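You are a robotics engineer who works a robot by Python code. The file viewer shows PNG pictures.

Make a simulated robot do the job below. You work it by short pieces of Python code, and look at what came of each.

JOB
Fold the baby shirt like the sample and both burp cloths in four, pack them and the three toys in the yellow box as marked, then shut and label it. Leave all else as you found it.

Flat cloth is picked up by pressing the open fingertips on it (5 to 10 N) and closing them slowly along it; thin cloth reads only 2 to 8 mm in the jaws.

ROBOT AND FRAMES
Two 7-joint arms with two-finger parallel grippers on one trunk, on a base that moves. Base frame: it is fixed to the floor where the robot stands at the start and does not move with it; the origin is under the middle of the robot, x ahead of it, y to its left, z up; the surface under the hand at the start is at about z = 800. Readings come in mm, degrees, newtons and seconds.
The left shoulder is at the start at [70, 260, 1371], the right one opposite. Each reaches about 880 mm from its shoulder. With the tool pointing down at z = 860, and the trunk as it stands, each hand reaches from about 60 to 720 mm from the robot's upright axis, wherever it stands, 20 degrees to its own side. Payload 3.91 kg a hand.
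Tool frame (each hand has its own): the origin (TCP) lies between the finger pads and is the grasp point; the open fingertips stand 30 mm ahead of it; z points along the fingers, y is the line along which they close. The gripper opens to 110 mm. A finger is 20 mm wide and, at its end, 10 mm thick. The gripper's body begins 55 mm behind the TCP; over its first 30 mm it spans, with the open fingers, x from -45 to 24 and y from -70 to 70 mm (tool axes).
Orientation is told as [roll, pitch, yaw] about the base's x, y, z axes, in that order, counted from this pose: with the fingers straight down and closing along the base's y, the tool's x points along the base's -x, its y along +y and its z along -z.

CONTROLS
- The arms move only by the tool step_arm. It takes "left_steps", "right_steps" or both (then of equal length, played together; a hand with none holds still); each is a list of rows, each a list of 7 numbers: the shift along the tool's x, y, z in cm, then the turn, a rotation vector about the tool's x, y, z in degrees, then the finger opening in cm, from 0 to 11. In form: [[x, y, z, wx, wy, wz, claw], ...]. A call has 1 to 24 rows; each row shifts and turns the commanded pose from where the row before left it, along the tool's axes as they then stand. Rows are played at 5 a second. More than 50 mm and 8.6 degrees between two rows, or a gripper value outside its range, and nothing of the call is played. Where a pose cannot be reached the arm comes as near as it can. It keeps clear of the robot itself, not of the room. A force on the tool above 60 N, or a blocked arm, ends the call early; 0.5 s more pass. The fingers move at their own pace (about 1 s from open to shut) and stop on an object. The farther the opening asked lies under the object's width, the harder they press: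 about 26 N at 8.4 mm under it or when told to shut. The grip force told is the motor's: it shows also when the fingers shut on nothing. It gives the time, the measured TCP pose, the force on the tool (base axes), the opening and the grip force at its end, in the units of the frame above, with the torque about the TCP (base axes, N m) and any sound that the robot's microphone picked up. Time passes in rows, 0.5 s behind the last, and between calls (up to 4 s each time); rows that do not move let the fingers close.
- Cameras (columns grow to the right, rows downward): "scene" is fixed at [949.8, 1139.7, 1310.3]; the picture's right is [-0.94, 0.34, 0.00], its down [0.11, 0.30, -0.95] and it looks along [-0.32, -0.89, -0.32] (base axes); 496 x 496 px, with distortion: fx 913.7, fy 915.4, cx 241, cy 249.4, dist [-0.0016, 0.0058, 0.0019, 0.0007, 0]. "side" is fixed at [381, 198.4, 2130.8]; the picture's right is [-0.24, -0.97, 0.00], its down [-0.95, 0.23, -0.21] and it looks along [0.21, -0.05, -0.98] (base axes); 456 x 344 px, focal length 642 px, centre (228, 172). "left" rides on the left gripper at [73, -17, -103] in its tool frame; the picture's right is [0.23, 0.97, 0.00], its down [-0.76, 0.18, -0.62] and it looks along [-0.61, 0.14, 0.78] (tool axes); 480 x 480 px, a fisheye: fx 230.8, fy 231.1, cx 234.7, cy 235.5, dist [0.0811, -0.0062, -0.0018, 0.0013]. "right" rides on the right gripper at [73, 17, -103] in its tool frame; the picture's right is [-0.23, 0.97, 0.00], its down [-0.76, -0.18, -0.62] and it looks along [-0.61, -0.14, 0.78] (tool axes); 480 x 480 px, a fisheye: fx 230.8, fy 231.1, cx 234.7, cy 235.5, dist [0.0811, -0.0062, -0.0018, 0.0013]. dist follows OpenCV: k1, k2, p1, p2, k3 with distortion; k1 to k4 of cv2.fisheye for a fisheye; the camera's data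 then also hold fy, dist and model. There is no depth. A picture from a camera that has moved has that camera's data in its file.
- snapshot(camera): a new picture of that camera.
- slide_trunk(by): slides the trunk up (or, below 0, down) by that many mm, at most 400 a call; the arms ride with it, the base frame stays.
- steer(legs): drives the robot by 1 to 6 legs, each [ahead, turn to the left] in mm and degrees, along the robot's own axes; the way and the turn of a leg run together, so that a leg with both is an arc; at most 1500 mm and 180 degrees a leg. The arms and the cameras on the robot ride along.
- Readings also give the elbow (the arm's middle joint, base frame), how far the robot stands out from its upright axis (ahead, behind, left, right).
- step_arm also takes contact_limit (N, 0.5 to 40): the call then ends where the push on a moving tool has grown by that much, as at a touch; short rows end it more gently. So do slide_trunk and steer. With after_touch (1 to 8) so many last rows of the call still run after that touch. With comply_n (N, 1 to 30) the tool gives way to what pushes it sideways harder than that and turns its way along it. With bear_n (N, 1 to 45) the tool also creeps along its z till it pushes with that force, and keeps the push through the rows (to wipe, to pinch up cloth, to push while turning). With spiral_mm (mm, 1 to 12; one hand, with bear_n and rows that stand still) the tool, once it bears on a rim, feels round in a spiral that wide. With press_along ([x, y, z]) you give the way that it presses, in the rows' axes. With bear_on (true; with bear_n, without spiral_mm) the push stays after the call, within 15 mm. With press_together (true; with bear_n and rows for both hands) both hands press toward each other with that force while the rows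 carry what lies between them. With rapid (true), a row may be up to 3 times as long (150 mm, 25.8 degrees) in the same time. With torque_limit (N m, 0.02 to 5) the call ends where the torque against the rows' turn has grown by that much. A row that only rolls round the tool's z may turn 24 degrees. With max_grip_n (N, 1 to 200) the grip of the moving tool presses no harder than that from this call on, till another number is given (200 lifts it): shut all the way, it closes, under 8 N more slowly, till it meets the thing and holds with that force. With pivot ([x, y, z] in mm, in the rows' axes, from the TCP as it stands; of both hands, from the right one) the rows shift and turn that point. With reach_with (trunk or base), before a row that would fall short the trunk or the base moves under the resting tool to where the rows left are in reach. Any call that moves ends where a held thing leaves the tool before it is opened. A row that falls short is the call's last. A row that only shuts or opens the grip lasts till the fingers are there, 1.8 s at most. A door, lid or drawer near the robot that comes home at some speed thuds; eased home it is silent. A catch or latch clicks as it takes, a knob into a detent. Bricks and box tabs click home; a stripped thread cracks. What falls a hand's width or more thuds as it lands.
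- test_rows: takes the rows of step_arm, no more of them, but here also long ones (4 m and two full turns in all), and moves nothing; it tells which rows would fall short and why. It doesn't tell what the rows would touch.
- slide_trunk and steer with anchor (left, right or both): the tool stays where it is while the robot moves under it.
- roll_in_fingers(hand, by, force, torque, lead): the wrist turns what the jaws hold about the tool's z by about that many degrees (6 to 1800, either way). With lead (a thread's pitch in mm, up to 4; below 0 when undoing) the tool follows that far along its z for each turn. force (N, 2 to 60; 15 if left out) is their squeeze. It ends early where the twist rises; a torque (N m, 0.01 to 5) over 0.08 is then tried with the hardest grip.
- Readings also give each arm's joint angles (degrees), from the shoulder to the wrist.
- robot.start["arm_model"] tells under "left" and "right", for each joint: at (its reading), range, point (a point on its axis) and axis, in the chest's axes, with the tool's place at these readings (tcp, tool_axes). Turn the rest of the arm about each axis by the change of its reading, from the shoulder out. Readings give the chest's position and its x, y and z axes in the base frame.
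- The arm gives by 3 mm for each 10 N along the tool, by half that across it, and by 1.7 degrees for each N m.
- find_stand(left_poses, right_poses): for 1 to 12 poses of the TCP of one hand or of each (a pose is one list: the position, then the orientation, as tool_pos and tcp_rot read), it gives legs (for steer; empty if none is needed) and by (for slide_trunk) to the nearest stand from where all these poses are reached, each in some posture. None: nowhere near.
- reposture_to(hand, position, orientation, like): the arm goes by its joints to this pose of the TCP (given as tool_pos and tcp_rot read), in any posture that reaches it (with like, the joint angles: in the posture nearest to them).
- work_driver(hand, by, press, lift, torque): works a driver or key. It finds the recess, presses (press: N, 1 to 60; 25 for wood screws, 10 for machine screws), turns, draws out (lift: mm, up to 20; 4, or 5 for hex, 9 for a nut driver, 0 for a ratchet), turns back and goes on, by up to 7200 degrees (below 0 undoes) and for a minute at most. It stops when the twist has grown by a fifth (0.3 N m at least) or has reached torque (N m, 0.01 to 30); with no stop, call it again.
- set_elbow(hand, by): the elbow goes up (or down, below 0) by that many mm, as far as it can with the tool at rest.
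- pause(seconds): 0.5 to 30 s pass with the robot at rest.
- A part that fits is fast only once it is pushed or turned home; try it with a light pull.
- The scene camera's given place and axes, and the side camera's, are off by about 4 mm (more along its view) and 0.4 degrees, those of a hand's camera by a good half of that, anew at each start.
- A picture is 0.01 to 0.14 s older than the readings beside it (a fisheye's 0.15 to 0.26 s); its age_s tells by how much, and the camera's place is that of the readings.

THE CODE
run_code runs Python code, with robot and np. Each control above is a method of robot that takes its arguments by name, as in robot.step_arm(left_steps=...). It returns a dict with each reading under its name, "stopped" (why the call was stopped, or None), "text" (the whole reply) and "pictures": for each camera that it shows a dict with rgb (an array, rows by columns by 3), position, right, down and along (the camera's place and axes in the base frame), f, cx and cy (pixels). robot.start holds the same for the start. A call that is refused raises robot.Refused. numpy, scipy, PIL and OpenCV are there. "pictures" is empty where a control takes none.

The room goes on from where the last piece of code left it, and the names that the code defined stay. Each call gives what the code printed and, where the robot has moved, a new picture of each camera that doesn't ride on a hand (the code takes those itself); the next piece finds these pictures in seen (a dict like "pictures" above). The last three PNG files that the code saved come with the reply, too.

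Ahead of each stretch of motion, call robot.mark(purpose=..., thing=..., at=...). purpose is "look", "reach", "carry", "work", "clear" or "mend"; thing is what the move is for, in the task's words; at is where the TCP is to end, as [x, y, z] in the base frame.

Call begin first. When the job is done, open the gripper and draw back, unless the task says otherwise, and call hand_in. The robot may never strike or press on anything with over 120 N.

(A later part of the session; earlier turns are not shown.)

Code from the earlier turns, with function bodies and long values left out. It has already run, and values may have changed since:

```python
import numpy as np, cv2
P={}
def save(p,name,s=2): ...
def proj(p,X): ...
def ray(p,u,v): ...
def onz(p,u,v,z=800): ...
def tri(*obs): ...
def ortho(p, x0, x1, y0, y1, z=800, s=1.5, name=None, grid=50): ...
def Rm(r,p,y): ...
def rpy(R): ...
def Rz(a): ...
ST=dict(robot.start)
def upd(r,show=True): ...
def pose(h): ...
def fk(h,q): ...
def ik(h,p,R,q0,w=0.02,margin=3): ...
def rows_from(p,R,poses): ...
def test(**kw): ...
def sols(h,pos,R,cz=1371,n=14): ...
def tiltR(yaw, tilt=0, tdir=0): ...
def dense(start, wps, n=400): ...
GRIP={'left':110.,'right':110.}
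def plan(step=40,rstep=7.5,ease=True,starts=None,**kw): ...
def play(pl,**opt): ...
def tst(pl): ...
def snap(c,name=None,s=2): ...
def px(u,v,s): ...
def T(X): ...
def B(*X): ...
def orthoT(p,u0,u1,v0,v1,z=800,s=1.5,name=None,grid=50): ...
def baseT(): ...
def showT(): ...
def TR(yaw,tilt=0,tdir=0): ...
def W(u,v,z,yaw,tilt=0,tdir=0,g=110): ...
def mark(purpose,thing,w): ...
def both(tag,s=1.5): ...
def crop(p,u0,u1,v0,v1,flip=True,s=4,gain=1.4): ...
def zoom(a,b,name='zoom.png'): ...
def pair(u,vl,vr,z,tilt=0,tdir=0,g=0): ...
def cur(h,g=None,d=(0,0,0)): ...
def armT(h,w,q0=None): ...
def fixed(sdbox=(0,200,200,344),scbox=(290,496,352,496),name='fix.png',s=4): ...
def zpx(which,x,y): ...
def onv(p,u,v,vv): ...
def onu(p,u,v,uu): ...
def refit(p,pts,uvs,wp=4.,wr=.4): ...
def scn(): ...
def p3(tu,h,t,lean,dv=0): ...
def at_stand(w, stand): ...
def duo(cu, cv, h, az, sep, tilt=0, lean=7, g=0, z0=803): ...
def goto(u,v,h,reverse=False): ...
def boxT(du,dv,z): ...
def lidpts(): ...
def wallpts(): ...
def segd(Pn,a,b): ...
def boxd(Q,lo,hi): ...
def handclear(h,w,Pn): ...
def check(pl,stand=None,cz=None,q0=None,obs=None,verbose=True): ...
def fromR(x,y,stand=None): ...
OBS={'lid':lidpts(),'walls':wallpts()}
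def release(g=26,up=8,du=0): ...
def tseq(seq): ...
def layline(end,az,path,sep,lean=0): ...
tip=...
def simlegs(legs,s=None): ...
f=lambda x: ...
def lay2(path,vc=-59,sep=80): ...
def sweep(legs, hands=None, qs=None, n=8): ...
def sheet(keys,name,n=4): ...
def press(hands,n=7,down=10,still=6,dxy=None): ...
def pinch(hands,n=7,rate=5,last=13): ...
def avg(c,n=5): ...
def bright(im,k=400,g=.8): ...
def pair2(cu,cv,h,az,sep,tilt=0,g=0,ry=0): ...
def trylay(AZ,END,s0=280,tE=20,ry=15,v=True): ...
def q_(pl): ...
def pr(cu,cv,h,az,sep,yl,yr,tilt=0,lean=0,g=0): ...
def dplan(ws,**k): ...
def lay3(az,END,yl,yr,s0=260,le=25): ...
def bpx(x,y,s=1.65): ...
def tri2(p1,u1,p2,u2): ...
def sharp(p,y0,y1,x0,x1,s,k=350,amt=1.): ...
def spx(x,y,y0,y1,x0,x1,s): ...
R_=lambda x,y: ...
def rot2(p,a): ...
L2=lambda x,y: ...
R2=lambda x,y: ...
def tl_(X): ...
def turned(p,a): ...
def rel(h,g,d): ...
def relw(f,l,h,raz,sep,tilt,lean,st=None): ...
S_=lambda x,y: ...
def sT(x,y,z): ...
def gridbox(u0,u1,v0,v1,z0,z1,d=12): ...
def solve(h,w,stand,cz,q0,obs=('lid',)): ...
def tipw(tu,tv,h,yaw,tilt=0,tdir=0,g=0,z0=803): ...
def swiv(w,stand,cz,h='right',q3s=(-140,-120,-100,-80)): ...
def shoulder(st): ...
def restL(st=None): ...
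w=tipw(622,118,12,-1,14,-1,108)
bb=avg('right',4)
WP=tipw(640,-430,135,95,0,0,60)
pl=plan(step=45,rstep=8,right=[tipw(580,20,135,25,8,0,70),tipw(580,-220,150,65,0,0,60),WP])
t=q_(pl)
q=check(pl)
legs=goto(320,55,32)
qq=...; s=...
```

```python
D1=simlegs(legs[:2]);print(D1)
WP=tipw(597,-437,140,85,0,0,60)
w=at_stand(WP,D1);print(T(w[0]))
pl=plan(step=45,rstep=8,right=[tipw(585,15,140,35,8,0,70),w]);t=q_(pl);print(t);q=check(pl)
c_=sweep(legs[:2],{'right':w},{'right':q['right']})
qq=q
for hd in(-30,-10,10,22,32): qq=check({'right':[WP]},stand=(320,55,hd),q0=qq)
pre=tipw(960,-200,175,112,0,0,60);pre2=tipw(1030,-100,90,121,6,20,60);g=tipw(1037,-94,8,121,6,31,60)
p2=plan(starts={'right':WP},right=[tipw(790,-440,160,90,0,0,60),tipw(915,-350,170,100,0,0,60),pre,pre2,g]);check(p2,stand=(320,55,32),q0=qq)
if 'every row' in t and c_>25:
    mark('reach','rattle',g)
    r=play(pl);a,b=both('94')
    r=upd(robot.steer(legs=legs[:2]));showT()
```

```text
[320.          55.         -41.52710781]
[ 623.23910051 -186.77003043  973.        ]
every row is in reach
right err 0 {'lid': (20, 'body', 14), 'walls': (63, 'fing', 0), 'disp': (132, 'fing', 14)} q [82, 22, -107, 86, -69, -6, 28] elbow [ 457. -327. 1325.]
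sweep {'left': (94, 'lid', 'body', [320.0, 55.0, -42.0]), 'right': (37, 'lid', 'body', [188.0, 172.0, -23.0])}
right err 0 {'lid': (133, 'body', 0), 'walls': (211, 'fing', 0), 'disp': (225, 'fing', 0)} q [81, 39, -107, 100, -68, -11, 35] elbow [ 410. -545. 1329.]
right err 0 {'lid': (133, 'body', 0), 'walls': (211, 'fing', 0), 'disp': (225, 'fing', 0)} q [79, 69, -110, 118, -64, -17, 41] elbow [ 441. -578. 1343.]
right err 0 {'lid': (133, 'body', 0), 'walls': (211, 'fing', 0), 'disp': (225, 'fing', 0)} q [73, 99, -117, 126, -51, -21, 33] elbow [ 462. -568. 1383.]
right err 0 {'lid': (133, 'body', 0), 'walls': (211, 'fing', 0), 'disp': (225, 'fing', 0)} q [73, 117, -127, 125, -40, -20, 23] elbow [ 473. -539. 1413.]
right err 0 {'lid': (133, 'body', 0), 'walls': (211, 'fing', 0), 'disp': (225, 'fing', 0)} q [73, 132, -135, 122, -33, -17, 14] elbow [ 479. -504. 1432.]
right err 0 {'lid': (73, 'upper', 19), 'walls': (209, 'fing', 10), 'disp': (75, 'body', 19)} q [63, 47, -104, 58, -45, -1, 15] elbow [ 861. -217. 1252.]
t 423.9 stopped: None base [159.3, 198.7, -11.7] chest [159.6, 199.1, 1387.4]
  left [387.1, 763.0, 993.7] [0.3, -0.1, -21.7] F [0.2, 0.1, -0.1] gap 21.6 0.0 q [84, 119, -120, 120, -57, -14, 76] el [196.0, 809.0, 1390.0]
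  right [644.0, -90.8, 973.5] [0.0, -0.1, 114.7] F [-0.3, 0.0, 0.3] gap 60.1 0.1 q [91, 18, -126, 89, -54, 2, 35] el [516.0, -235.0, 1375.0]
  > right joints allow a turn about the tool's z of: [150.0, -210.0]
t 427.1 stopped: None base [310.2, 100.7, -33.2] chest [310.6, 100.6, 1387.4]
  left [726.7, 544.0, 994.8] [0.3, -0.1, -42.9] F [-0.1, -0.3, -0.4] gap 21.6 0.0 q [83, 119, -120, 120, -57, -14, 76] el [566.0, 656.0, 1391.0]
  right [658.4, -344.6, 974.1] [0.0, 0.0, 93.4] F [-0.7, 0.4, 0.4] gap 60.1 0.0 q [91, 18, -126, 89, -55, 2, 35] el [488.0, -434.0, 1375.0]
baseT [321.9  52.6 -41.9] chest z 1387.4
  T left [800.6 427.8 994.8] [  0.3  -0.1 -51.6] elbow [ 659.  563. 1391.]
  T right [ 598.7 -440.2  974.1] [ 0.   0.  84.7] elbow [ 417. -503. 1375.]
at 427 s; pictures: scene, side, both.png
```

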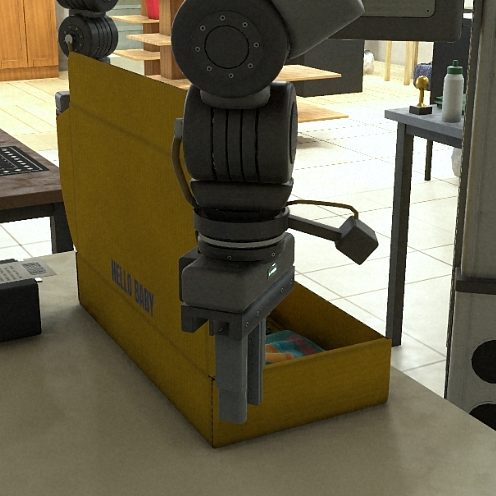

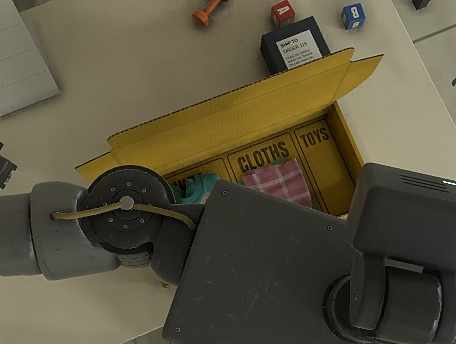

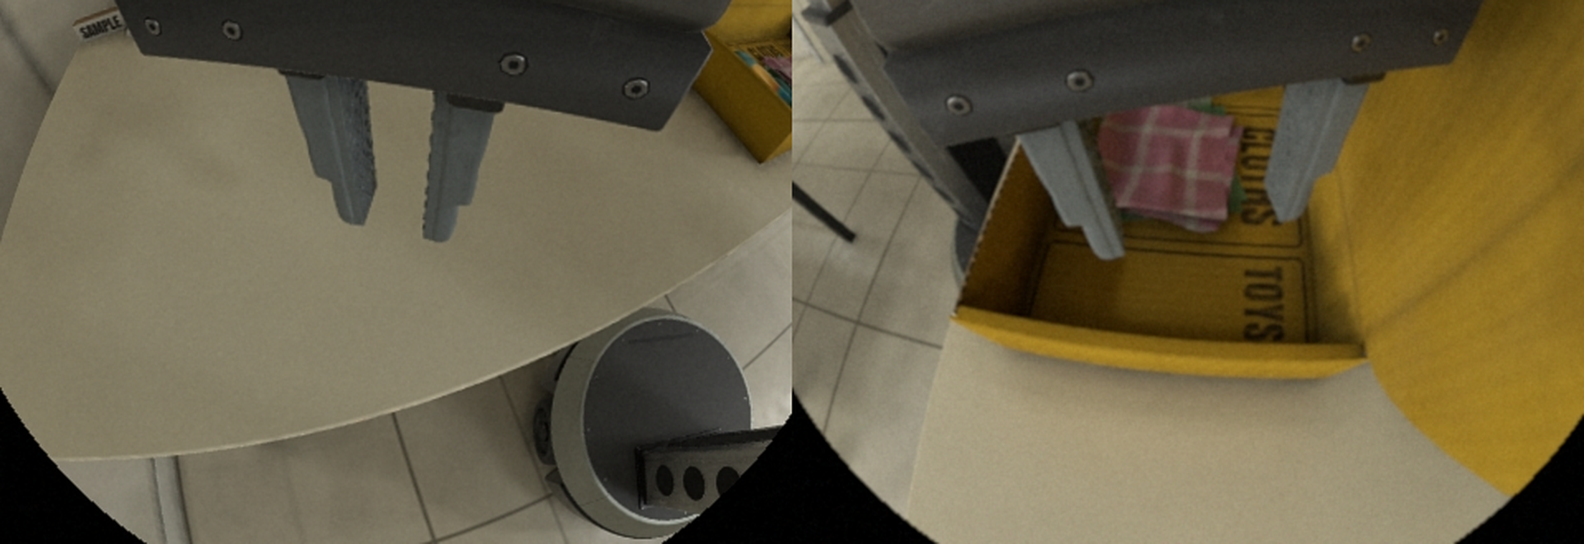

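```python
r=upd(robot.steer(legs=[[0,74]],anchor='right'));showT()
pre=tipw(985,-165,150,115,4,25,60)
pl=plan(step=45,right=[tipw(790,-445,160,88,0,0,60),tipw(910,-350,172,100,0,0,60),pre]);t=q_(pl);print(t);q=check(pl)
```

```text
t 438.4 stopped: None base [313.1, 100.7, 42.7] chest [311.4, 100.1, 1387.5]
  left [-16.1, 612.1, 994.7] [0.3, -0.1, 32.8] F [0.0, 0.3, 0.0] gap 21.6 0.0 q [82, 118, -120, 120, -56, -14, 76] el [-164.0, 486.0, 1393.0]
  right [671.6, -333.9, 973.5] [0.1, 0.1, 95.3] F [-0.1, 0.0, 0.3] gap 60.1 0.0 q [90, 143, -128, 122, -56, -19, 10] el [497.0, -420.0, 1370.0]
baseT [324.7  52.2  34. ] chest z 1387.5
  T left [ 76.7 607.5 994.7] [ 0.3 -0.1 24.1] elbow [ -89.  505. 1393.]
  T right [ 613.4 -431.6  973.5] [ 0.1  0.1 86.6] elbow [ 428. -490. 1370.]
every row is in reach
right err 0 {'lid': (108, 'body', 1), 'walls': (211, 'fing', 0), 'disp': (87, 'fing', 12)} q [89, 71, -120, 96, -56, -5, 32] elbow [ 845. -333. 1370.]
at 438 s; pictures: scene, side
```

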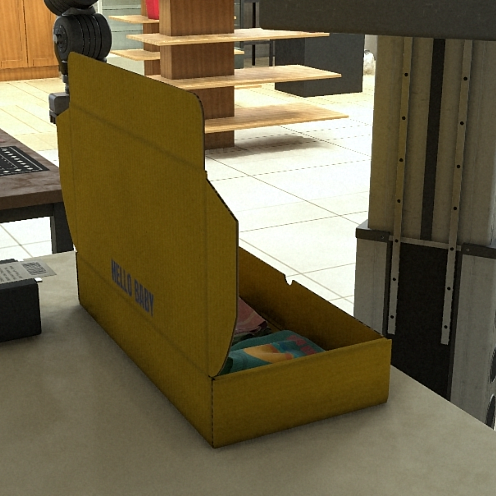

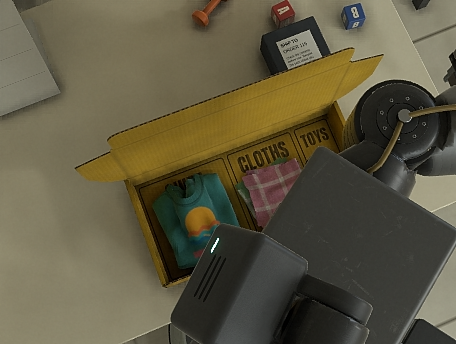

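```python
mark('reach','rattle',pre)
r=play(pl);showT()
bb=avg('right',4);P['r95']=dict(bb);save(bright(bb['rgb'][:330][::-1,::-1],360),'o2.png',2.6);bb['rgb']=bright(bb['rgb'],360);orthoT(bb,900,1130,-270,0,822,4,'o1.png',20)
```

```text
t 441.5 stopped: None base [313.1, 100.7, 42.7] chest [311.3, 100.3, 1388.1]
  left [-16.0, 612.3, 994.6] [0.3, -0.1, 32.8] F [0.0, 0.5, -0.5] gap 21.6 0.1 q [82, 118, -120, 120, -56, -14, 76] el [-163.0, 486.0, 1394.0]
  right [997.2, -15.6, 982.9] [-4.1, 0.0, 123.7] F [-0.1, -0.3, 0.3] gap 60.1 0.0 q [87, 72, -116, 95, -57, -6, 32] el [883.0, -203.0, 1366.0]
  > right joints allow a turn about the tool's z of: [140.0, -210.0]
baseT [324.7  52.2  34. ] chest z 1388.1
  T left [ 76.8 607.7 994.6] [ 0.3 -0.1 24.1] elbow [ -88.  505. 1394.]
  T right [ 983.4 -166.3  982.9] [ -4.1   0.  115. ] elbow [ 842. -334. 1366.]
at 441 s; pictures: scene, side, o2.png, o1.png
```

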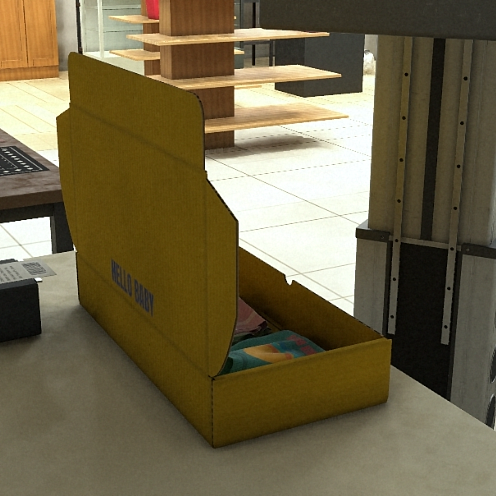

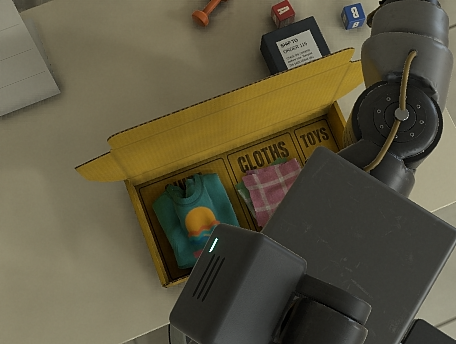

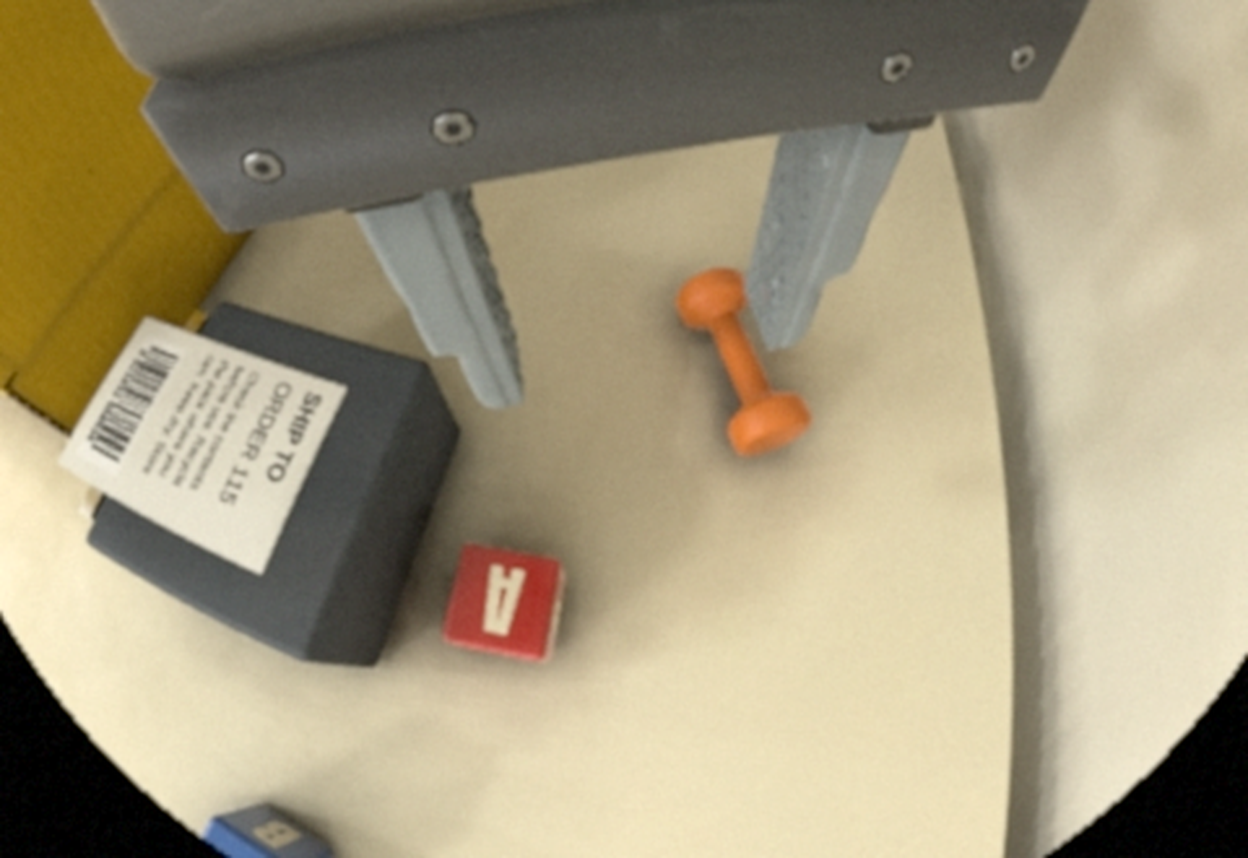

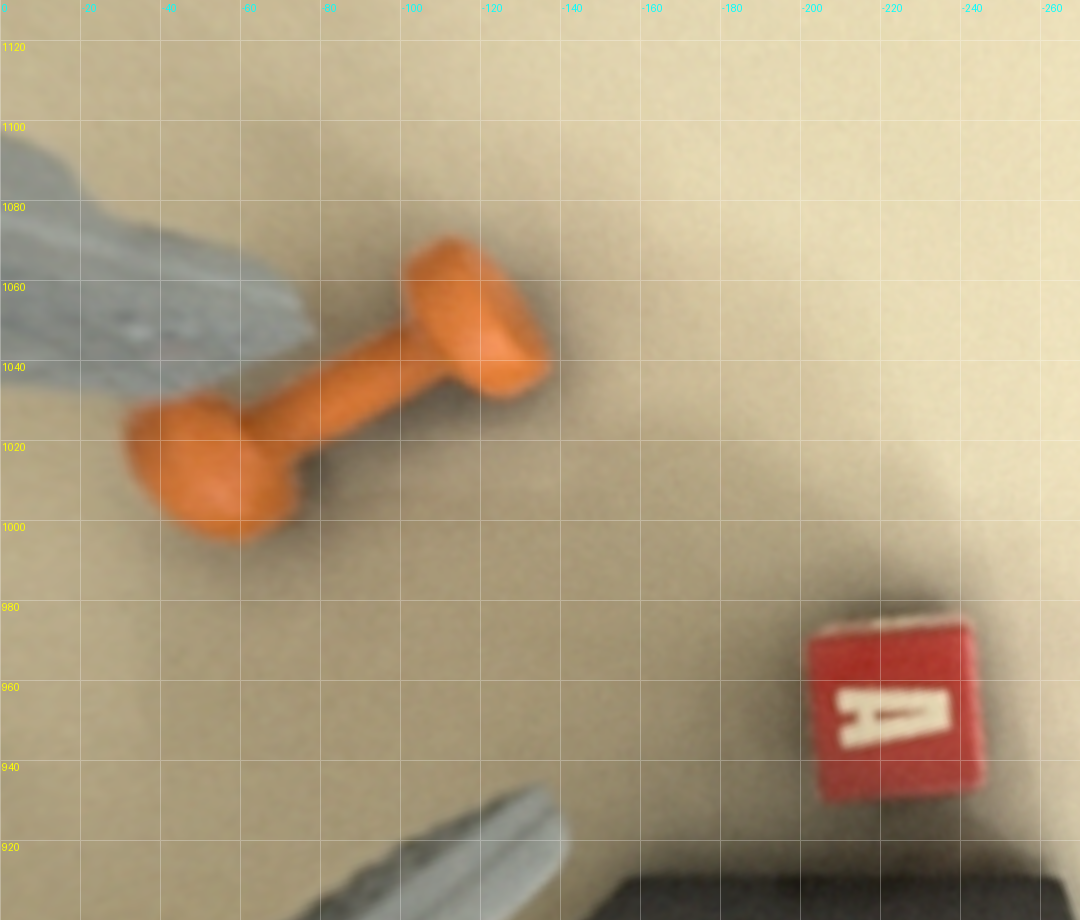

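```python
g=tipw(1031.8,-86,8,119.6,0,0,44)
pl=plan(step=35,right=[tipw(1027,-94,75,119,0,0,46),g]);t=q_(pl);print(t);q=check(pl)
up=tipw(1022,-105,125,112,0,0,0)
q2=check(plan(starts={'right':g},right=[up]),q0=q)
c_=sweep([[0,-69]],{'right':up},{'right':q2['right']},n=14)
if 'every row' in t:
    mark('reach','rattle',g)
    r=play(pl);P['r96']=snap('right')
    r=upd(robot.step_arm(right_steps=[[0,0,0,0,0,0,0]]));GRIP['right']=0.
    if 10<ST['right_finger_gap']<20:
        mark('carry','rattle to the TOYS field',B(655,-176,842))
        r=play(plan(step=35,right=[cur('right',0,(0,0,45)),up]))
    bb=avg('right',3);P['r97']=dict(bb);save(np.hstack([bright(p['rgb'][60:330,100:380][::-1,::-1],360) for p in(P['r96'],bb)]),'o2.png',2.8)
```

```text
every row is in reach
right err 0 {'lid': (90, 'upper', 6), 'walls': (241, 'fing', 0), 'disp': (80, 'fing', 1)} q [68, 44, -119, 57, -44, 8, 25] elbow [ 884. -180. 1267.]
right err 0 {'lid': (101, 'upper', 0), 'walls': (250, 'body', 0), 'disp': (88, 'body', 0)} q [83, 57, -116, 79, -58, 2, 35] elbow [ 884. -251. 1347.]
sweep {'left': (133, 'lid', 'body', [325.0, 52.0, -35.0]), 'right': (68, 'disp', 'fing', [325.0, 52.0, 19.0])}
t 443.3 stopped: None base [313.1, 100.7, 42.7] chest [311.5, 100.4, 1388.4]
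  left [-15.9, 612.3, 994.6] [0.3, -0.1, 32.8] F [0.1, 0.2, -0.1] gap 21.6 0.1 q [82, 118, -120, 120, -56, -14, 76] el [-163.0, 486.0, 1394.0]
  right [1032.4, 71.1, 839.9] [0.3, 0.0, 128.1] F [-0.1, -0.3, 0.3] gap 44.0 0.0 q [68, 44, -119, 56, -45, 9, 25] el [899.0, -41.0, 1266.0]
  > right joints allow a turn about the tool's z of: [360.0, -210.0]
t 444.3 stopped: None base [313.1, 100.7, 42.7] chest [311.3, 100.3, 1388.4]
  left [-16.1, 612.2, 994.6] [0.3, -0.1, 32.8] F [0.1, 0.2, -0.3] gap 21.6 0.0 q [82, 118, -120, 120, -56, -14, 76] el [-163.0, 486.0, 1394.0]
  right [1032.4, 71.1, 840.6] [0.2, 0.0, 128.1] F [0.1, -0.4, 1.0] gap 14.3 25.6 q [68, 44, -119, 56, -45, 9, 25] el [899.0, -42.0, 1266.0]
  > right joints allow a turn about the tool's z of: [360.0, -210.0]
t 445.9 stopped: None base [313.1, 100.7, 42.7] chest [311.8, 100.5, 1387.9]
  left [-15.8, 612.3, 994.7] [0.3, -0.1, 32.8] F [0.1, 0.3, -0.1] gap 21.6 0.1 q [82, 118, -120, 120, -56, -14, 76] el [-164.0, 486.0, 1394.0]
  right [1026.7, 50.4, 958.0] [-0.1, -0.1, 120.7] F [-0.2, -0.3, -0.1] gap 14.3 25.8 q [83, 57, -116, 79, -58, 2, 35] el [910.0, -114.0, 1348.0]
  > right joints allow a turn about the tool's z of: [140.0, -210.0]
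at 446 s; pictures: scene, side, o2.png
```

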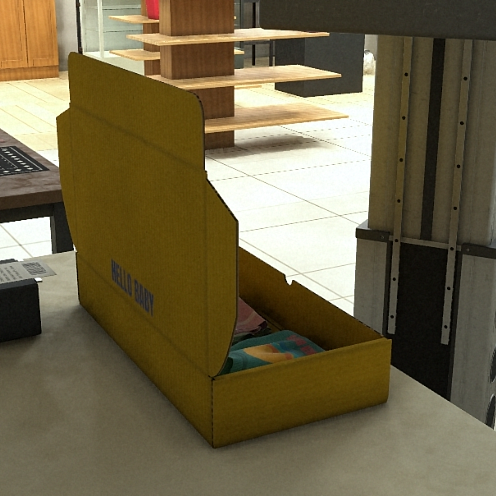

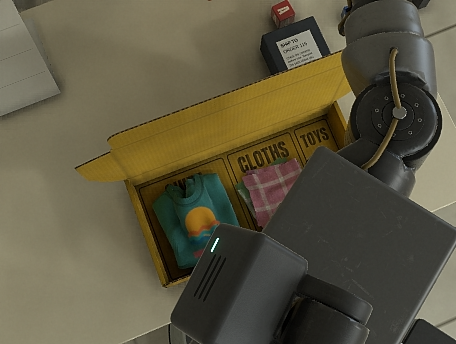

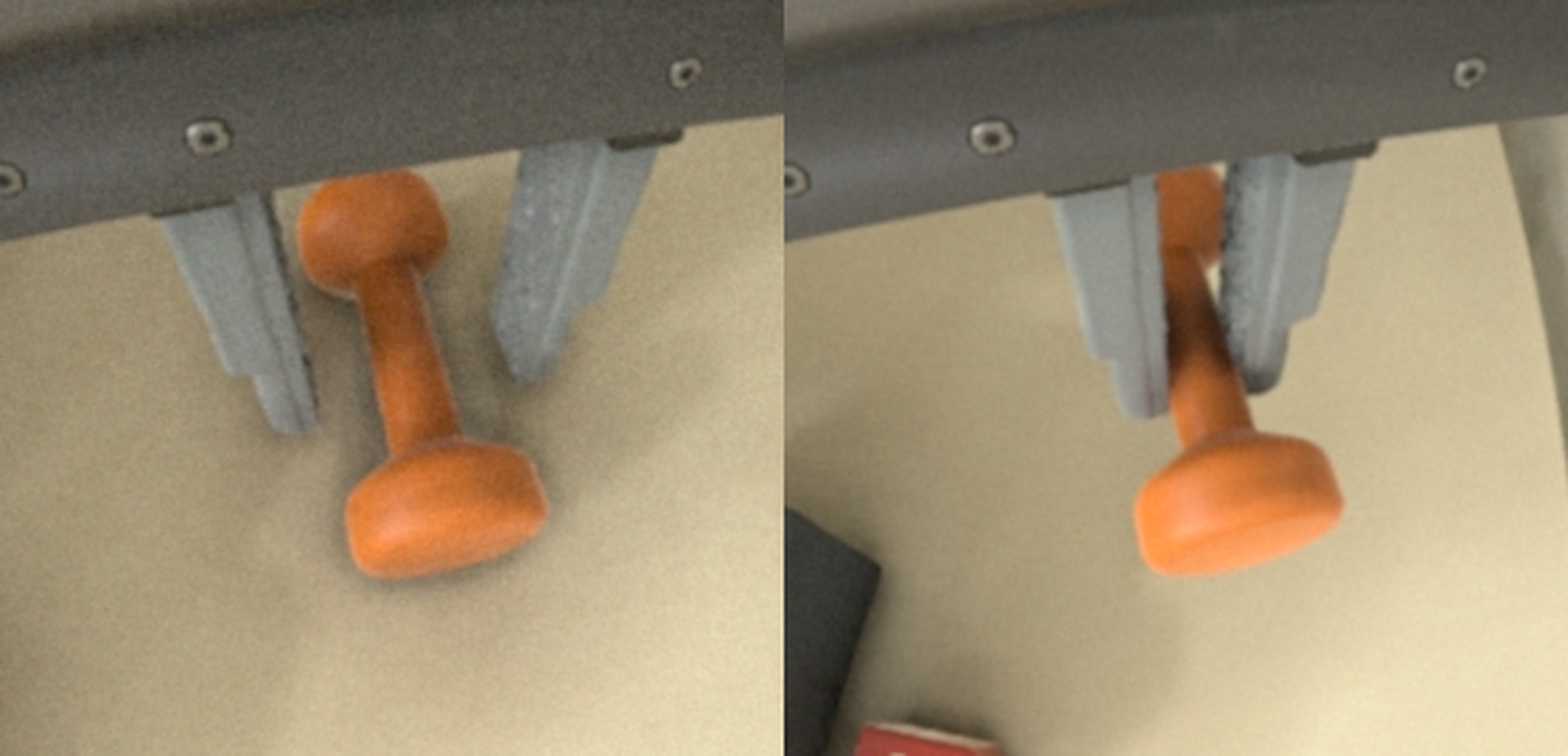

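```python
bs=baseT()
def turned_w(w,a):
    o=B(*baseT()[:2],0);Q=Rz(a);return (Q@(w[0]-o)+o,Q@w[1],w[2])
for hd in(-35,-42):
  st=(bs[0],bs[1],hd);w0=turned_w(cur('right'),hd-bs[2]);print(hd,T(w0[0]).round())
  for yw in(-1,179):
    ws=[tipw(500,-400,135,(43+yw)/2,0,0,0),tipw(557,-200,128,yw,0,0,0),tipw(560,-176,70,yw),tipw(560,-176,11,yw)]
    pl=plan(step=45,starts={'right':w0},right=ws)
    print(yw,q_({'right':[at_stand(x,st) for x in pl['right']]})[:260]);check(pl,stand=st)
```

```text
-35 [ 428. -656.  958.]
-1 every row is in reach
right err 0 {'lid': (54, 'wrist', 13), 'walls': (14, 'body', 14), 'disp': (177, 'body', 14)} q [62, 4, -116, 98, -65, -31, 149] elbow [ 503. -389. 1199.]
179 every row is in reach
right err 0 {'lid': (45, 'cam', 19), 'walls': (14, 'body', 21), 'disp': (143, 'cam', 21)} q [68, 0, -126, 99, -57, -27, -26] elbow [ 528. -379. 1229.]
-42 [ 341. -663.  958.]
-1 every row is in reach
right err 0 {'lid': (59, 'wrist', 14), 'walls': (14, 'body', 15), 'disp': (177, 'body', 15)} q [62, -2, -115, 92, -66, -29, 143] elbow [ 472. -377. 1199.]
179 every row is in reach
right err 0 {'lid': (45, 'cam', 20), 'walls': (14, 'body', 22), 'disp': (143, 'cam', 22)} q [69, -7, -128, 93, -56, -23, -31] elbow [ 502. -366. 1238.]
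at 446 s; pictures: scene, side
```

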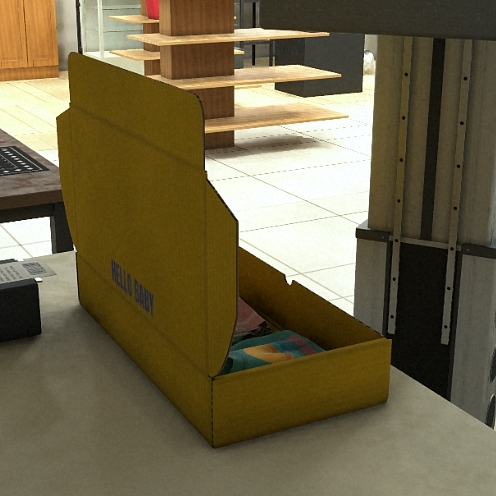

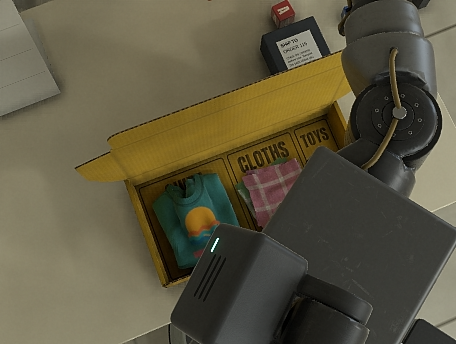

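```python
r=upd(robot.steer(legs=[[0,-69]]));showT()
ws=[tipw(500,-400,135,21,0,0,0),tipw(557,-200,128,-1,0,0,0),tipw(561,-176,95,-1)]
pl=plan(step=45,right=ws);t=q_(pl);print(t);check(pl)
if 'every row' in t and r['stopped'] is None:
    r=play(pl)
    bb=avg('right',3);P['r98']=dict(bb);save(bright(bb['rgb'][:330][::-1,::-1],420),'o2.png',2.4);bb['rgb']=bright(bb['rgb'],420);orthoT(bb,470,740,-260,-80,803,4,'o1.png',20)
```

```text
t 449.7 stopped: None base [311.5, 101.7, -27.1] chest [311.3, 99.8, 1387.9]
  left [677.6, 584.6, 995.1] [0.3, -0.1, -36.8] F [0.4, 0.2, -0.2] gap 21.6 0.0 q [82, 118, -120, 120, -56, -14, 77] el [508.0, 680.0, 1394.0]
  right [513.0, -587.9, 957.6] [-0.2, -0.2, 51.1] F [-0.4, 0.2, -0.2] gap 14.3 26.0 q [83, 57, -116, 79, -58, 2, 35] el [318.0, -536.0, 1347.0]
baseT [323.3  53.4 -35.8] chest z 1387.9
  T left [758.2 475.4 995.1] [  0.3  -0.1 -45.5] elbow [ 605.  595. 1394.]
  T right [ 418.2 -658.7  957.6] [-0.2 -0.2 42.4] elbow [ 233. -578. 1347.]
every row is in reach
right err 0 {'lid': (58, 'wrist', 12), 'walls': (34, 'fing', 12), 'disp': (207, 'body', 12)} q [71, 3, -111, 110, -76, -26, 163] elbow [ 519. -399. 1251.]
t 452.8 stopped: None base [311.5, 101.7, -27.1] chest [311.5, 99.8, 1388.0]
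  left [677.5, 584.6, 995.1] [0.3, -0.1, -36.8] F [0.3, 0.0, -0.3] gap 21.6 0.0 q [82, 118, -120, 120, -56, -14, 77] el [508.0, 680.0, 1394.0]
  right [581.5, -89.1, 926.9] [0.0, 0.3, 8.0] F [-0.6, 0.1, -0.2] gap 14.3 26.3 q [74, 1, -116, 111, -71, -24, 164] el [586.0, -309.9, 1271.0]
  > right joints allow a turn about the tool's z of: [10.0, -340.0]
at 453 s; pictures: scene, side, o2.png, o1.png
```

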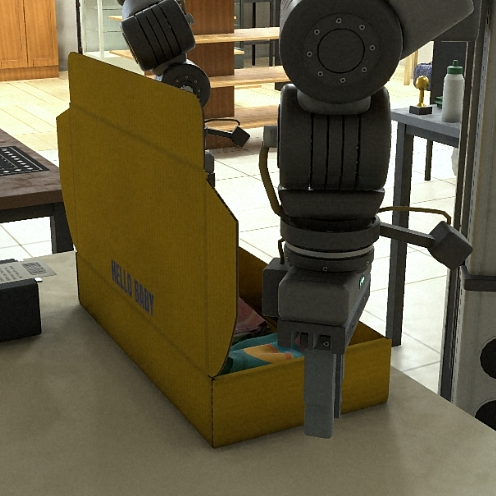

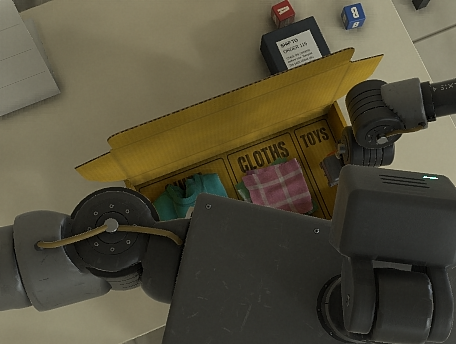

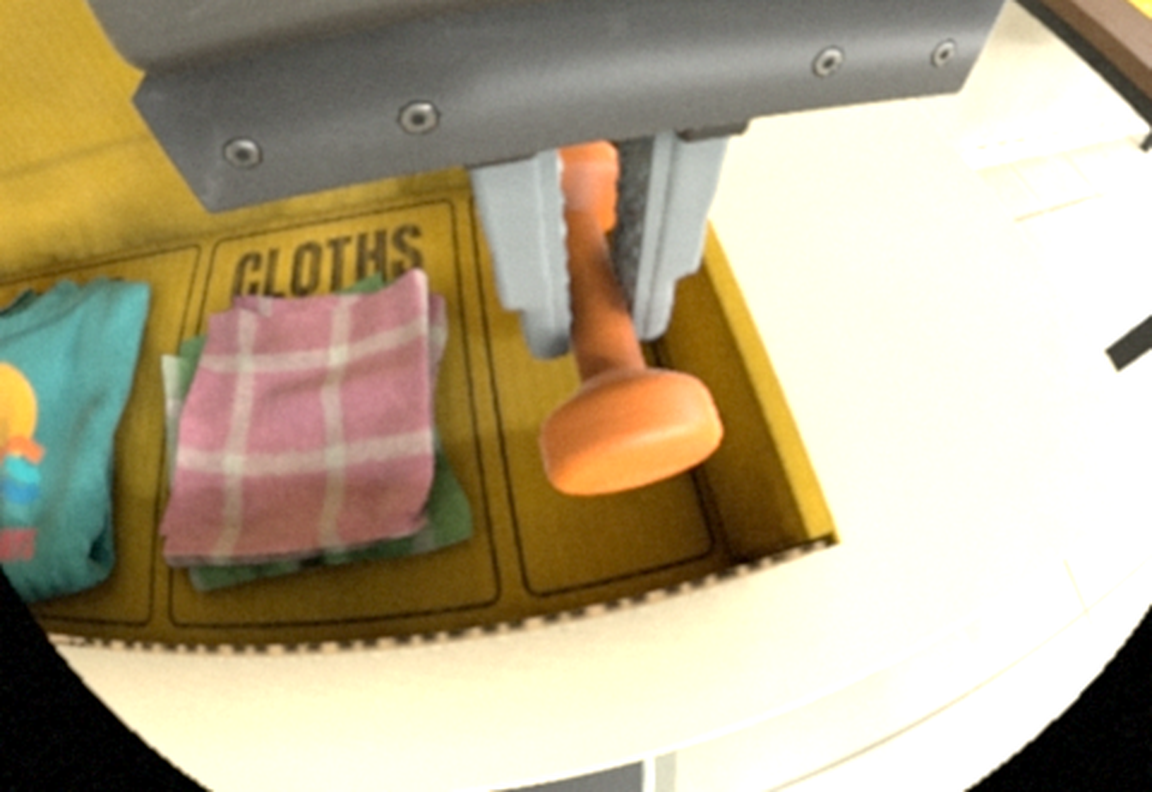

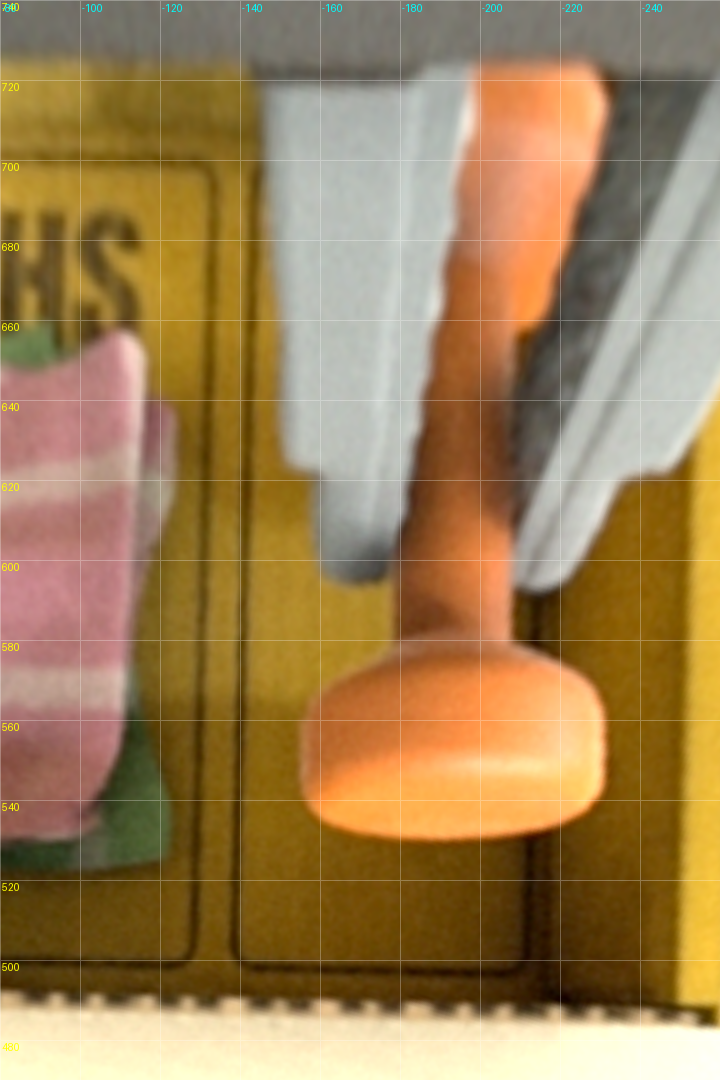

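```python
mark('carry','rattle to the TOYS field',tipw(557,-175,10,-1)[0])
r=play(plan(step=30,right=[tipw(557,-175,15,-1)]))
r=upd(robot.step_arm(right_steps=[[0,0,.3,0,0,0,0],[0,0,.3,0,0,0,0],[0,0,.2,0,0,0,0]],contact_limit=2.5));print(tip('right'))
r=upd(robot.step_arm(right_steps=[[0,0,0,0,0,0,2.2],[0,0,0,0,0,0,3.2]]));GRIP['right']=32.
mark('clear','rattle',tipw(557,-180,120,2)[0])
r=play(plan(step=35,right=[tipw(557,-175,55,-1,0,0,34),tipw(556,-182,115,4,0,0,50)]))
bb=avg('right',3);P['r99']=dict(bb);save(bright(bb['rgb'][:330][::-1,::-1],420),'o2.png',2.4);bb['rgb']=bright(bb['rgb'],420);orthoT(bb,470,740,-260,-80,824,4,'o1.png',20)
```

```text
t 453.9 stopped: None base [311.5, 101.7, -27.1] chest [311.7, 100.4, 1387.9]
  left [677.6, 585.2, 994.7] [0.2, -0.1, -36.8] F [0.3, 0.0, -0.1] gap 21.6 0.1 q [82, 118, -120, 120, -56, -14, 77] el [508.0, 680.0, 1394.0]
  right [577.3, -88.3, 847.9] [0.1, -0.2, 7.5] F [-0.2, 0.3, 0.1] gap 14.3 25.8 q [65, 2, -121, 99, -62, -29, 152] el [564.0, -304.0, 1216.0]
  > right joints allow a turn about the tool's z of: [20.0, -330.0]
t 455.1 stopped: stopped in row 3 (right hand): the force on the tool changed by as much as was asked; the commanded pose now lies on the row's line, as far along as the tool got base [311.5, 101.7, -27.1] chest [311.8, 100.4, 1387.8]
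  left [677.9, 585.0, 994.7] [0.2, -0.1, -36.8] F [0.2, 0.2, 0.0] gap 21.6 0.1 q [82, 118, -120, 120, -56, -14, 77] el [508.0, 680.0, 1394.0]
  right [578.0, -88.2, 843.6] [0.2, -0.1, 7.5] F [-0.5, 0.2, 0.7] gap 14.3 25.7 q [65, 2, -121, 98, -62, -29, 151] el [562.0, -303.0, 1213.0]
  > right joints allow a turn about the tool's z of: [30.0, -330.0]
  > stopped in row 3 (right hand): the force on the tool changed by as much as was asked; the commanded pose now lies on the row's line, as far along as the tool got
[ 558.06280336 -174.51031488  813.60022846]
t 456.1 stopped: None base [311.5, 101.7, -27.1] chest [311.7, 100.5, 1387.9]
  left [677.6, 585.2, 994.7] [0.2, -0.1, -36.8] F [0.4, 0.0, 0.0] gap 21.6 0.1 q [82, 118, -120, 120, -56, -14, 77] el [508.0, 680.0, 1394.0]
  right [577.0, -88.5, 843.4] [0.1, -0.1, 7.5] F [-0.3, -0.1, 0.3] gap 32.3 0.1 q [65, 2, -121, 98, -62, -29, 151] el [562.0, -303.0, 1212.0]
  > right joints allow a turn about the tool's z of: [30.0, -330.0]
t 457.8 stopped: None base [311.5, 101.7, -27.1] chest [311.7, 100.4, 1387.7]
  left [677.7, 585.1, 994.7] [0.2, -0.1, -36.8] F [0.3, 0.1, -0.2] gap 21.6 0.1 q [82, 118, -120, 120, -56, -14, 77] el [508.0, 680.0, 1394.0]
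  right [576.5, -95.6, 948.4] [-0.1, -0.3, 12.7] F [-0.1, -0.1, 0.1] gap 50.4 0.1 q [77, 2, -115, 116, -72, -23, 163] el [588.0, -318.0, 1287.0]
  > right joints allow a turn about the tool's z of: [10.0, -340.0]
at 458 s; pictures: scene, side, o2.png, o1.png
```

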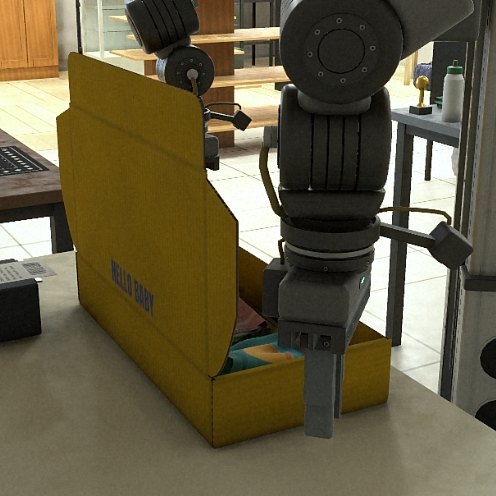

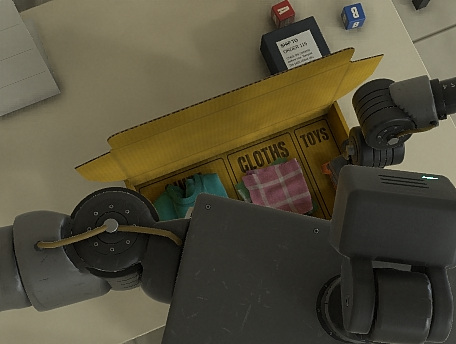

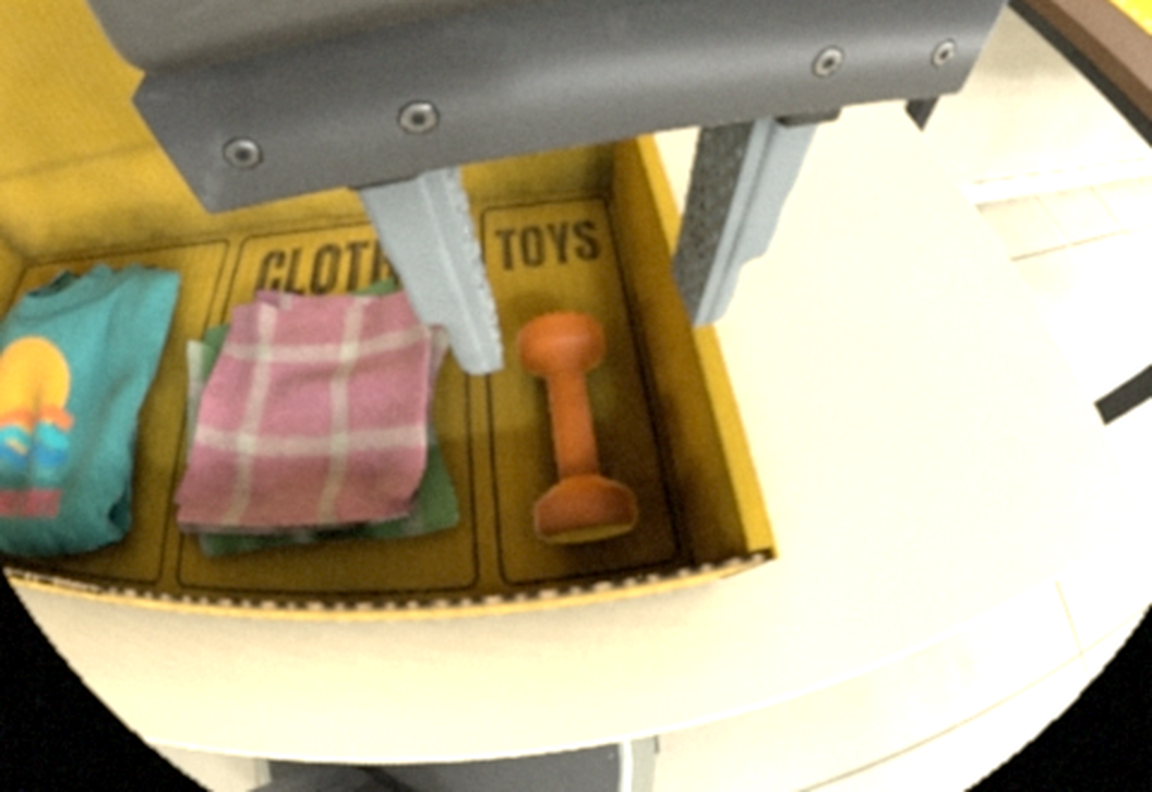

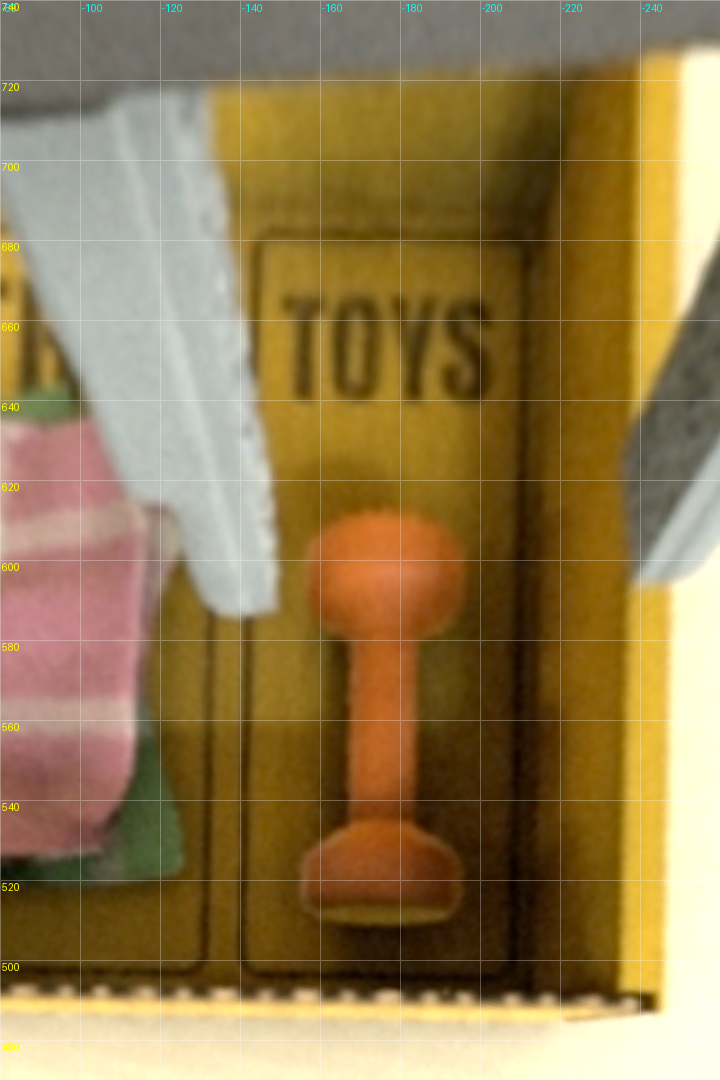

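```python
showT(); print(baseT())
```

```text
baseT [323.3  53.4 -35.8] chest z 1387.7
  T left [758.4 475.9 994.7] [  0.2  -0.1 -45.5] elbow [ 605.  595. 1394.]
  T right [ 555.4 -181.7  948.4] [-0.1 -0.3  4. ] elbow [ 533. -403. 1287.]
[323.29907116  53.41208278 -35.8       ]
at 458 s; pictures: none, as the robot has not moved
```

```python
ps=avg('side',4);P['s106']=ps
orthoT(ps,440,1060,-480,260,z=839,s=1.4,name='o.png')
pr_=snap('right','r.png',2);P['r106']=pr_
save(avg('scene',3),'sc.png',2)
print(ST['right_joint angles'],ST['left_joint angles'])
print({k:(np.min(v,0).round(),np.max(v,0).round()) for k,v in OBS.items()})
```

```text
[76.7, 2.4, -115.2, 115.6, -72.1, -23.4, 162.9] [82.1, 118.4, -119.5, 120.3, -55.7, -14.3, 76.6]
{'lid': (array([ 712., -289.,  880.]), array([ 724.,  283., 1168.])), 'walls': (array([ 489., -230.,  840.]), array([723., 229., 880.])), 'disp': (array([ 780., -268.,  860.]), array([ 904., -152.,  871.]))}
at 458 s; pictures: o.png, r.png, sc.png
```

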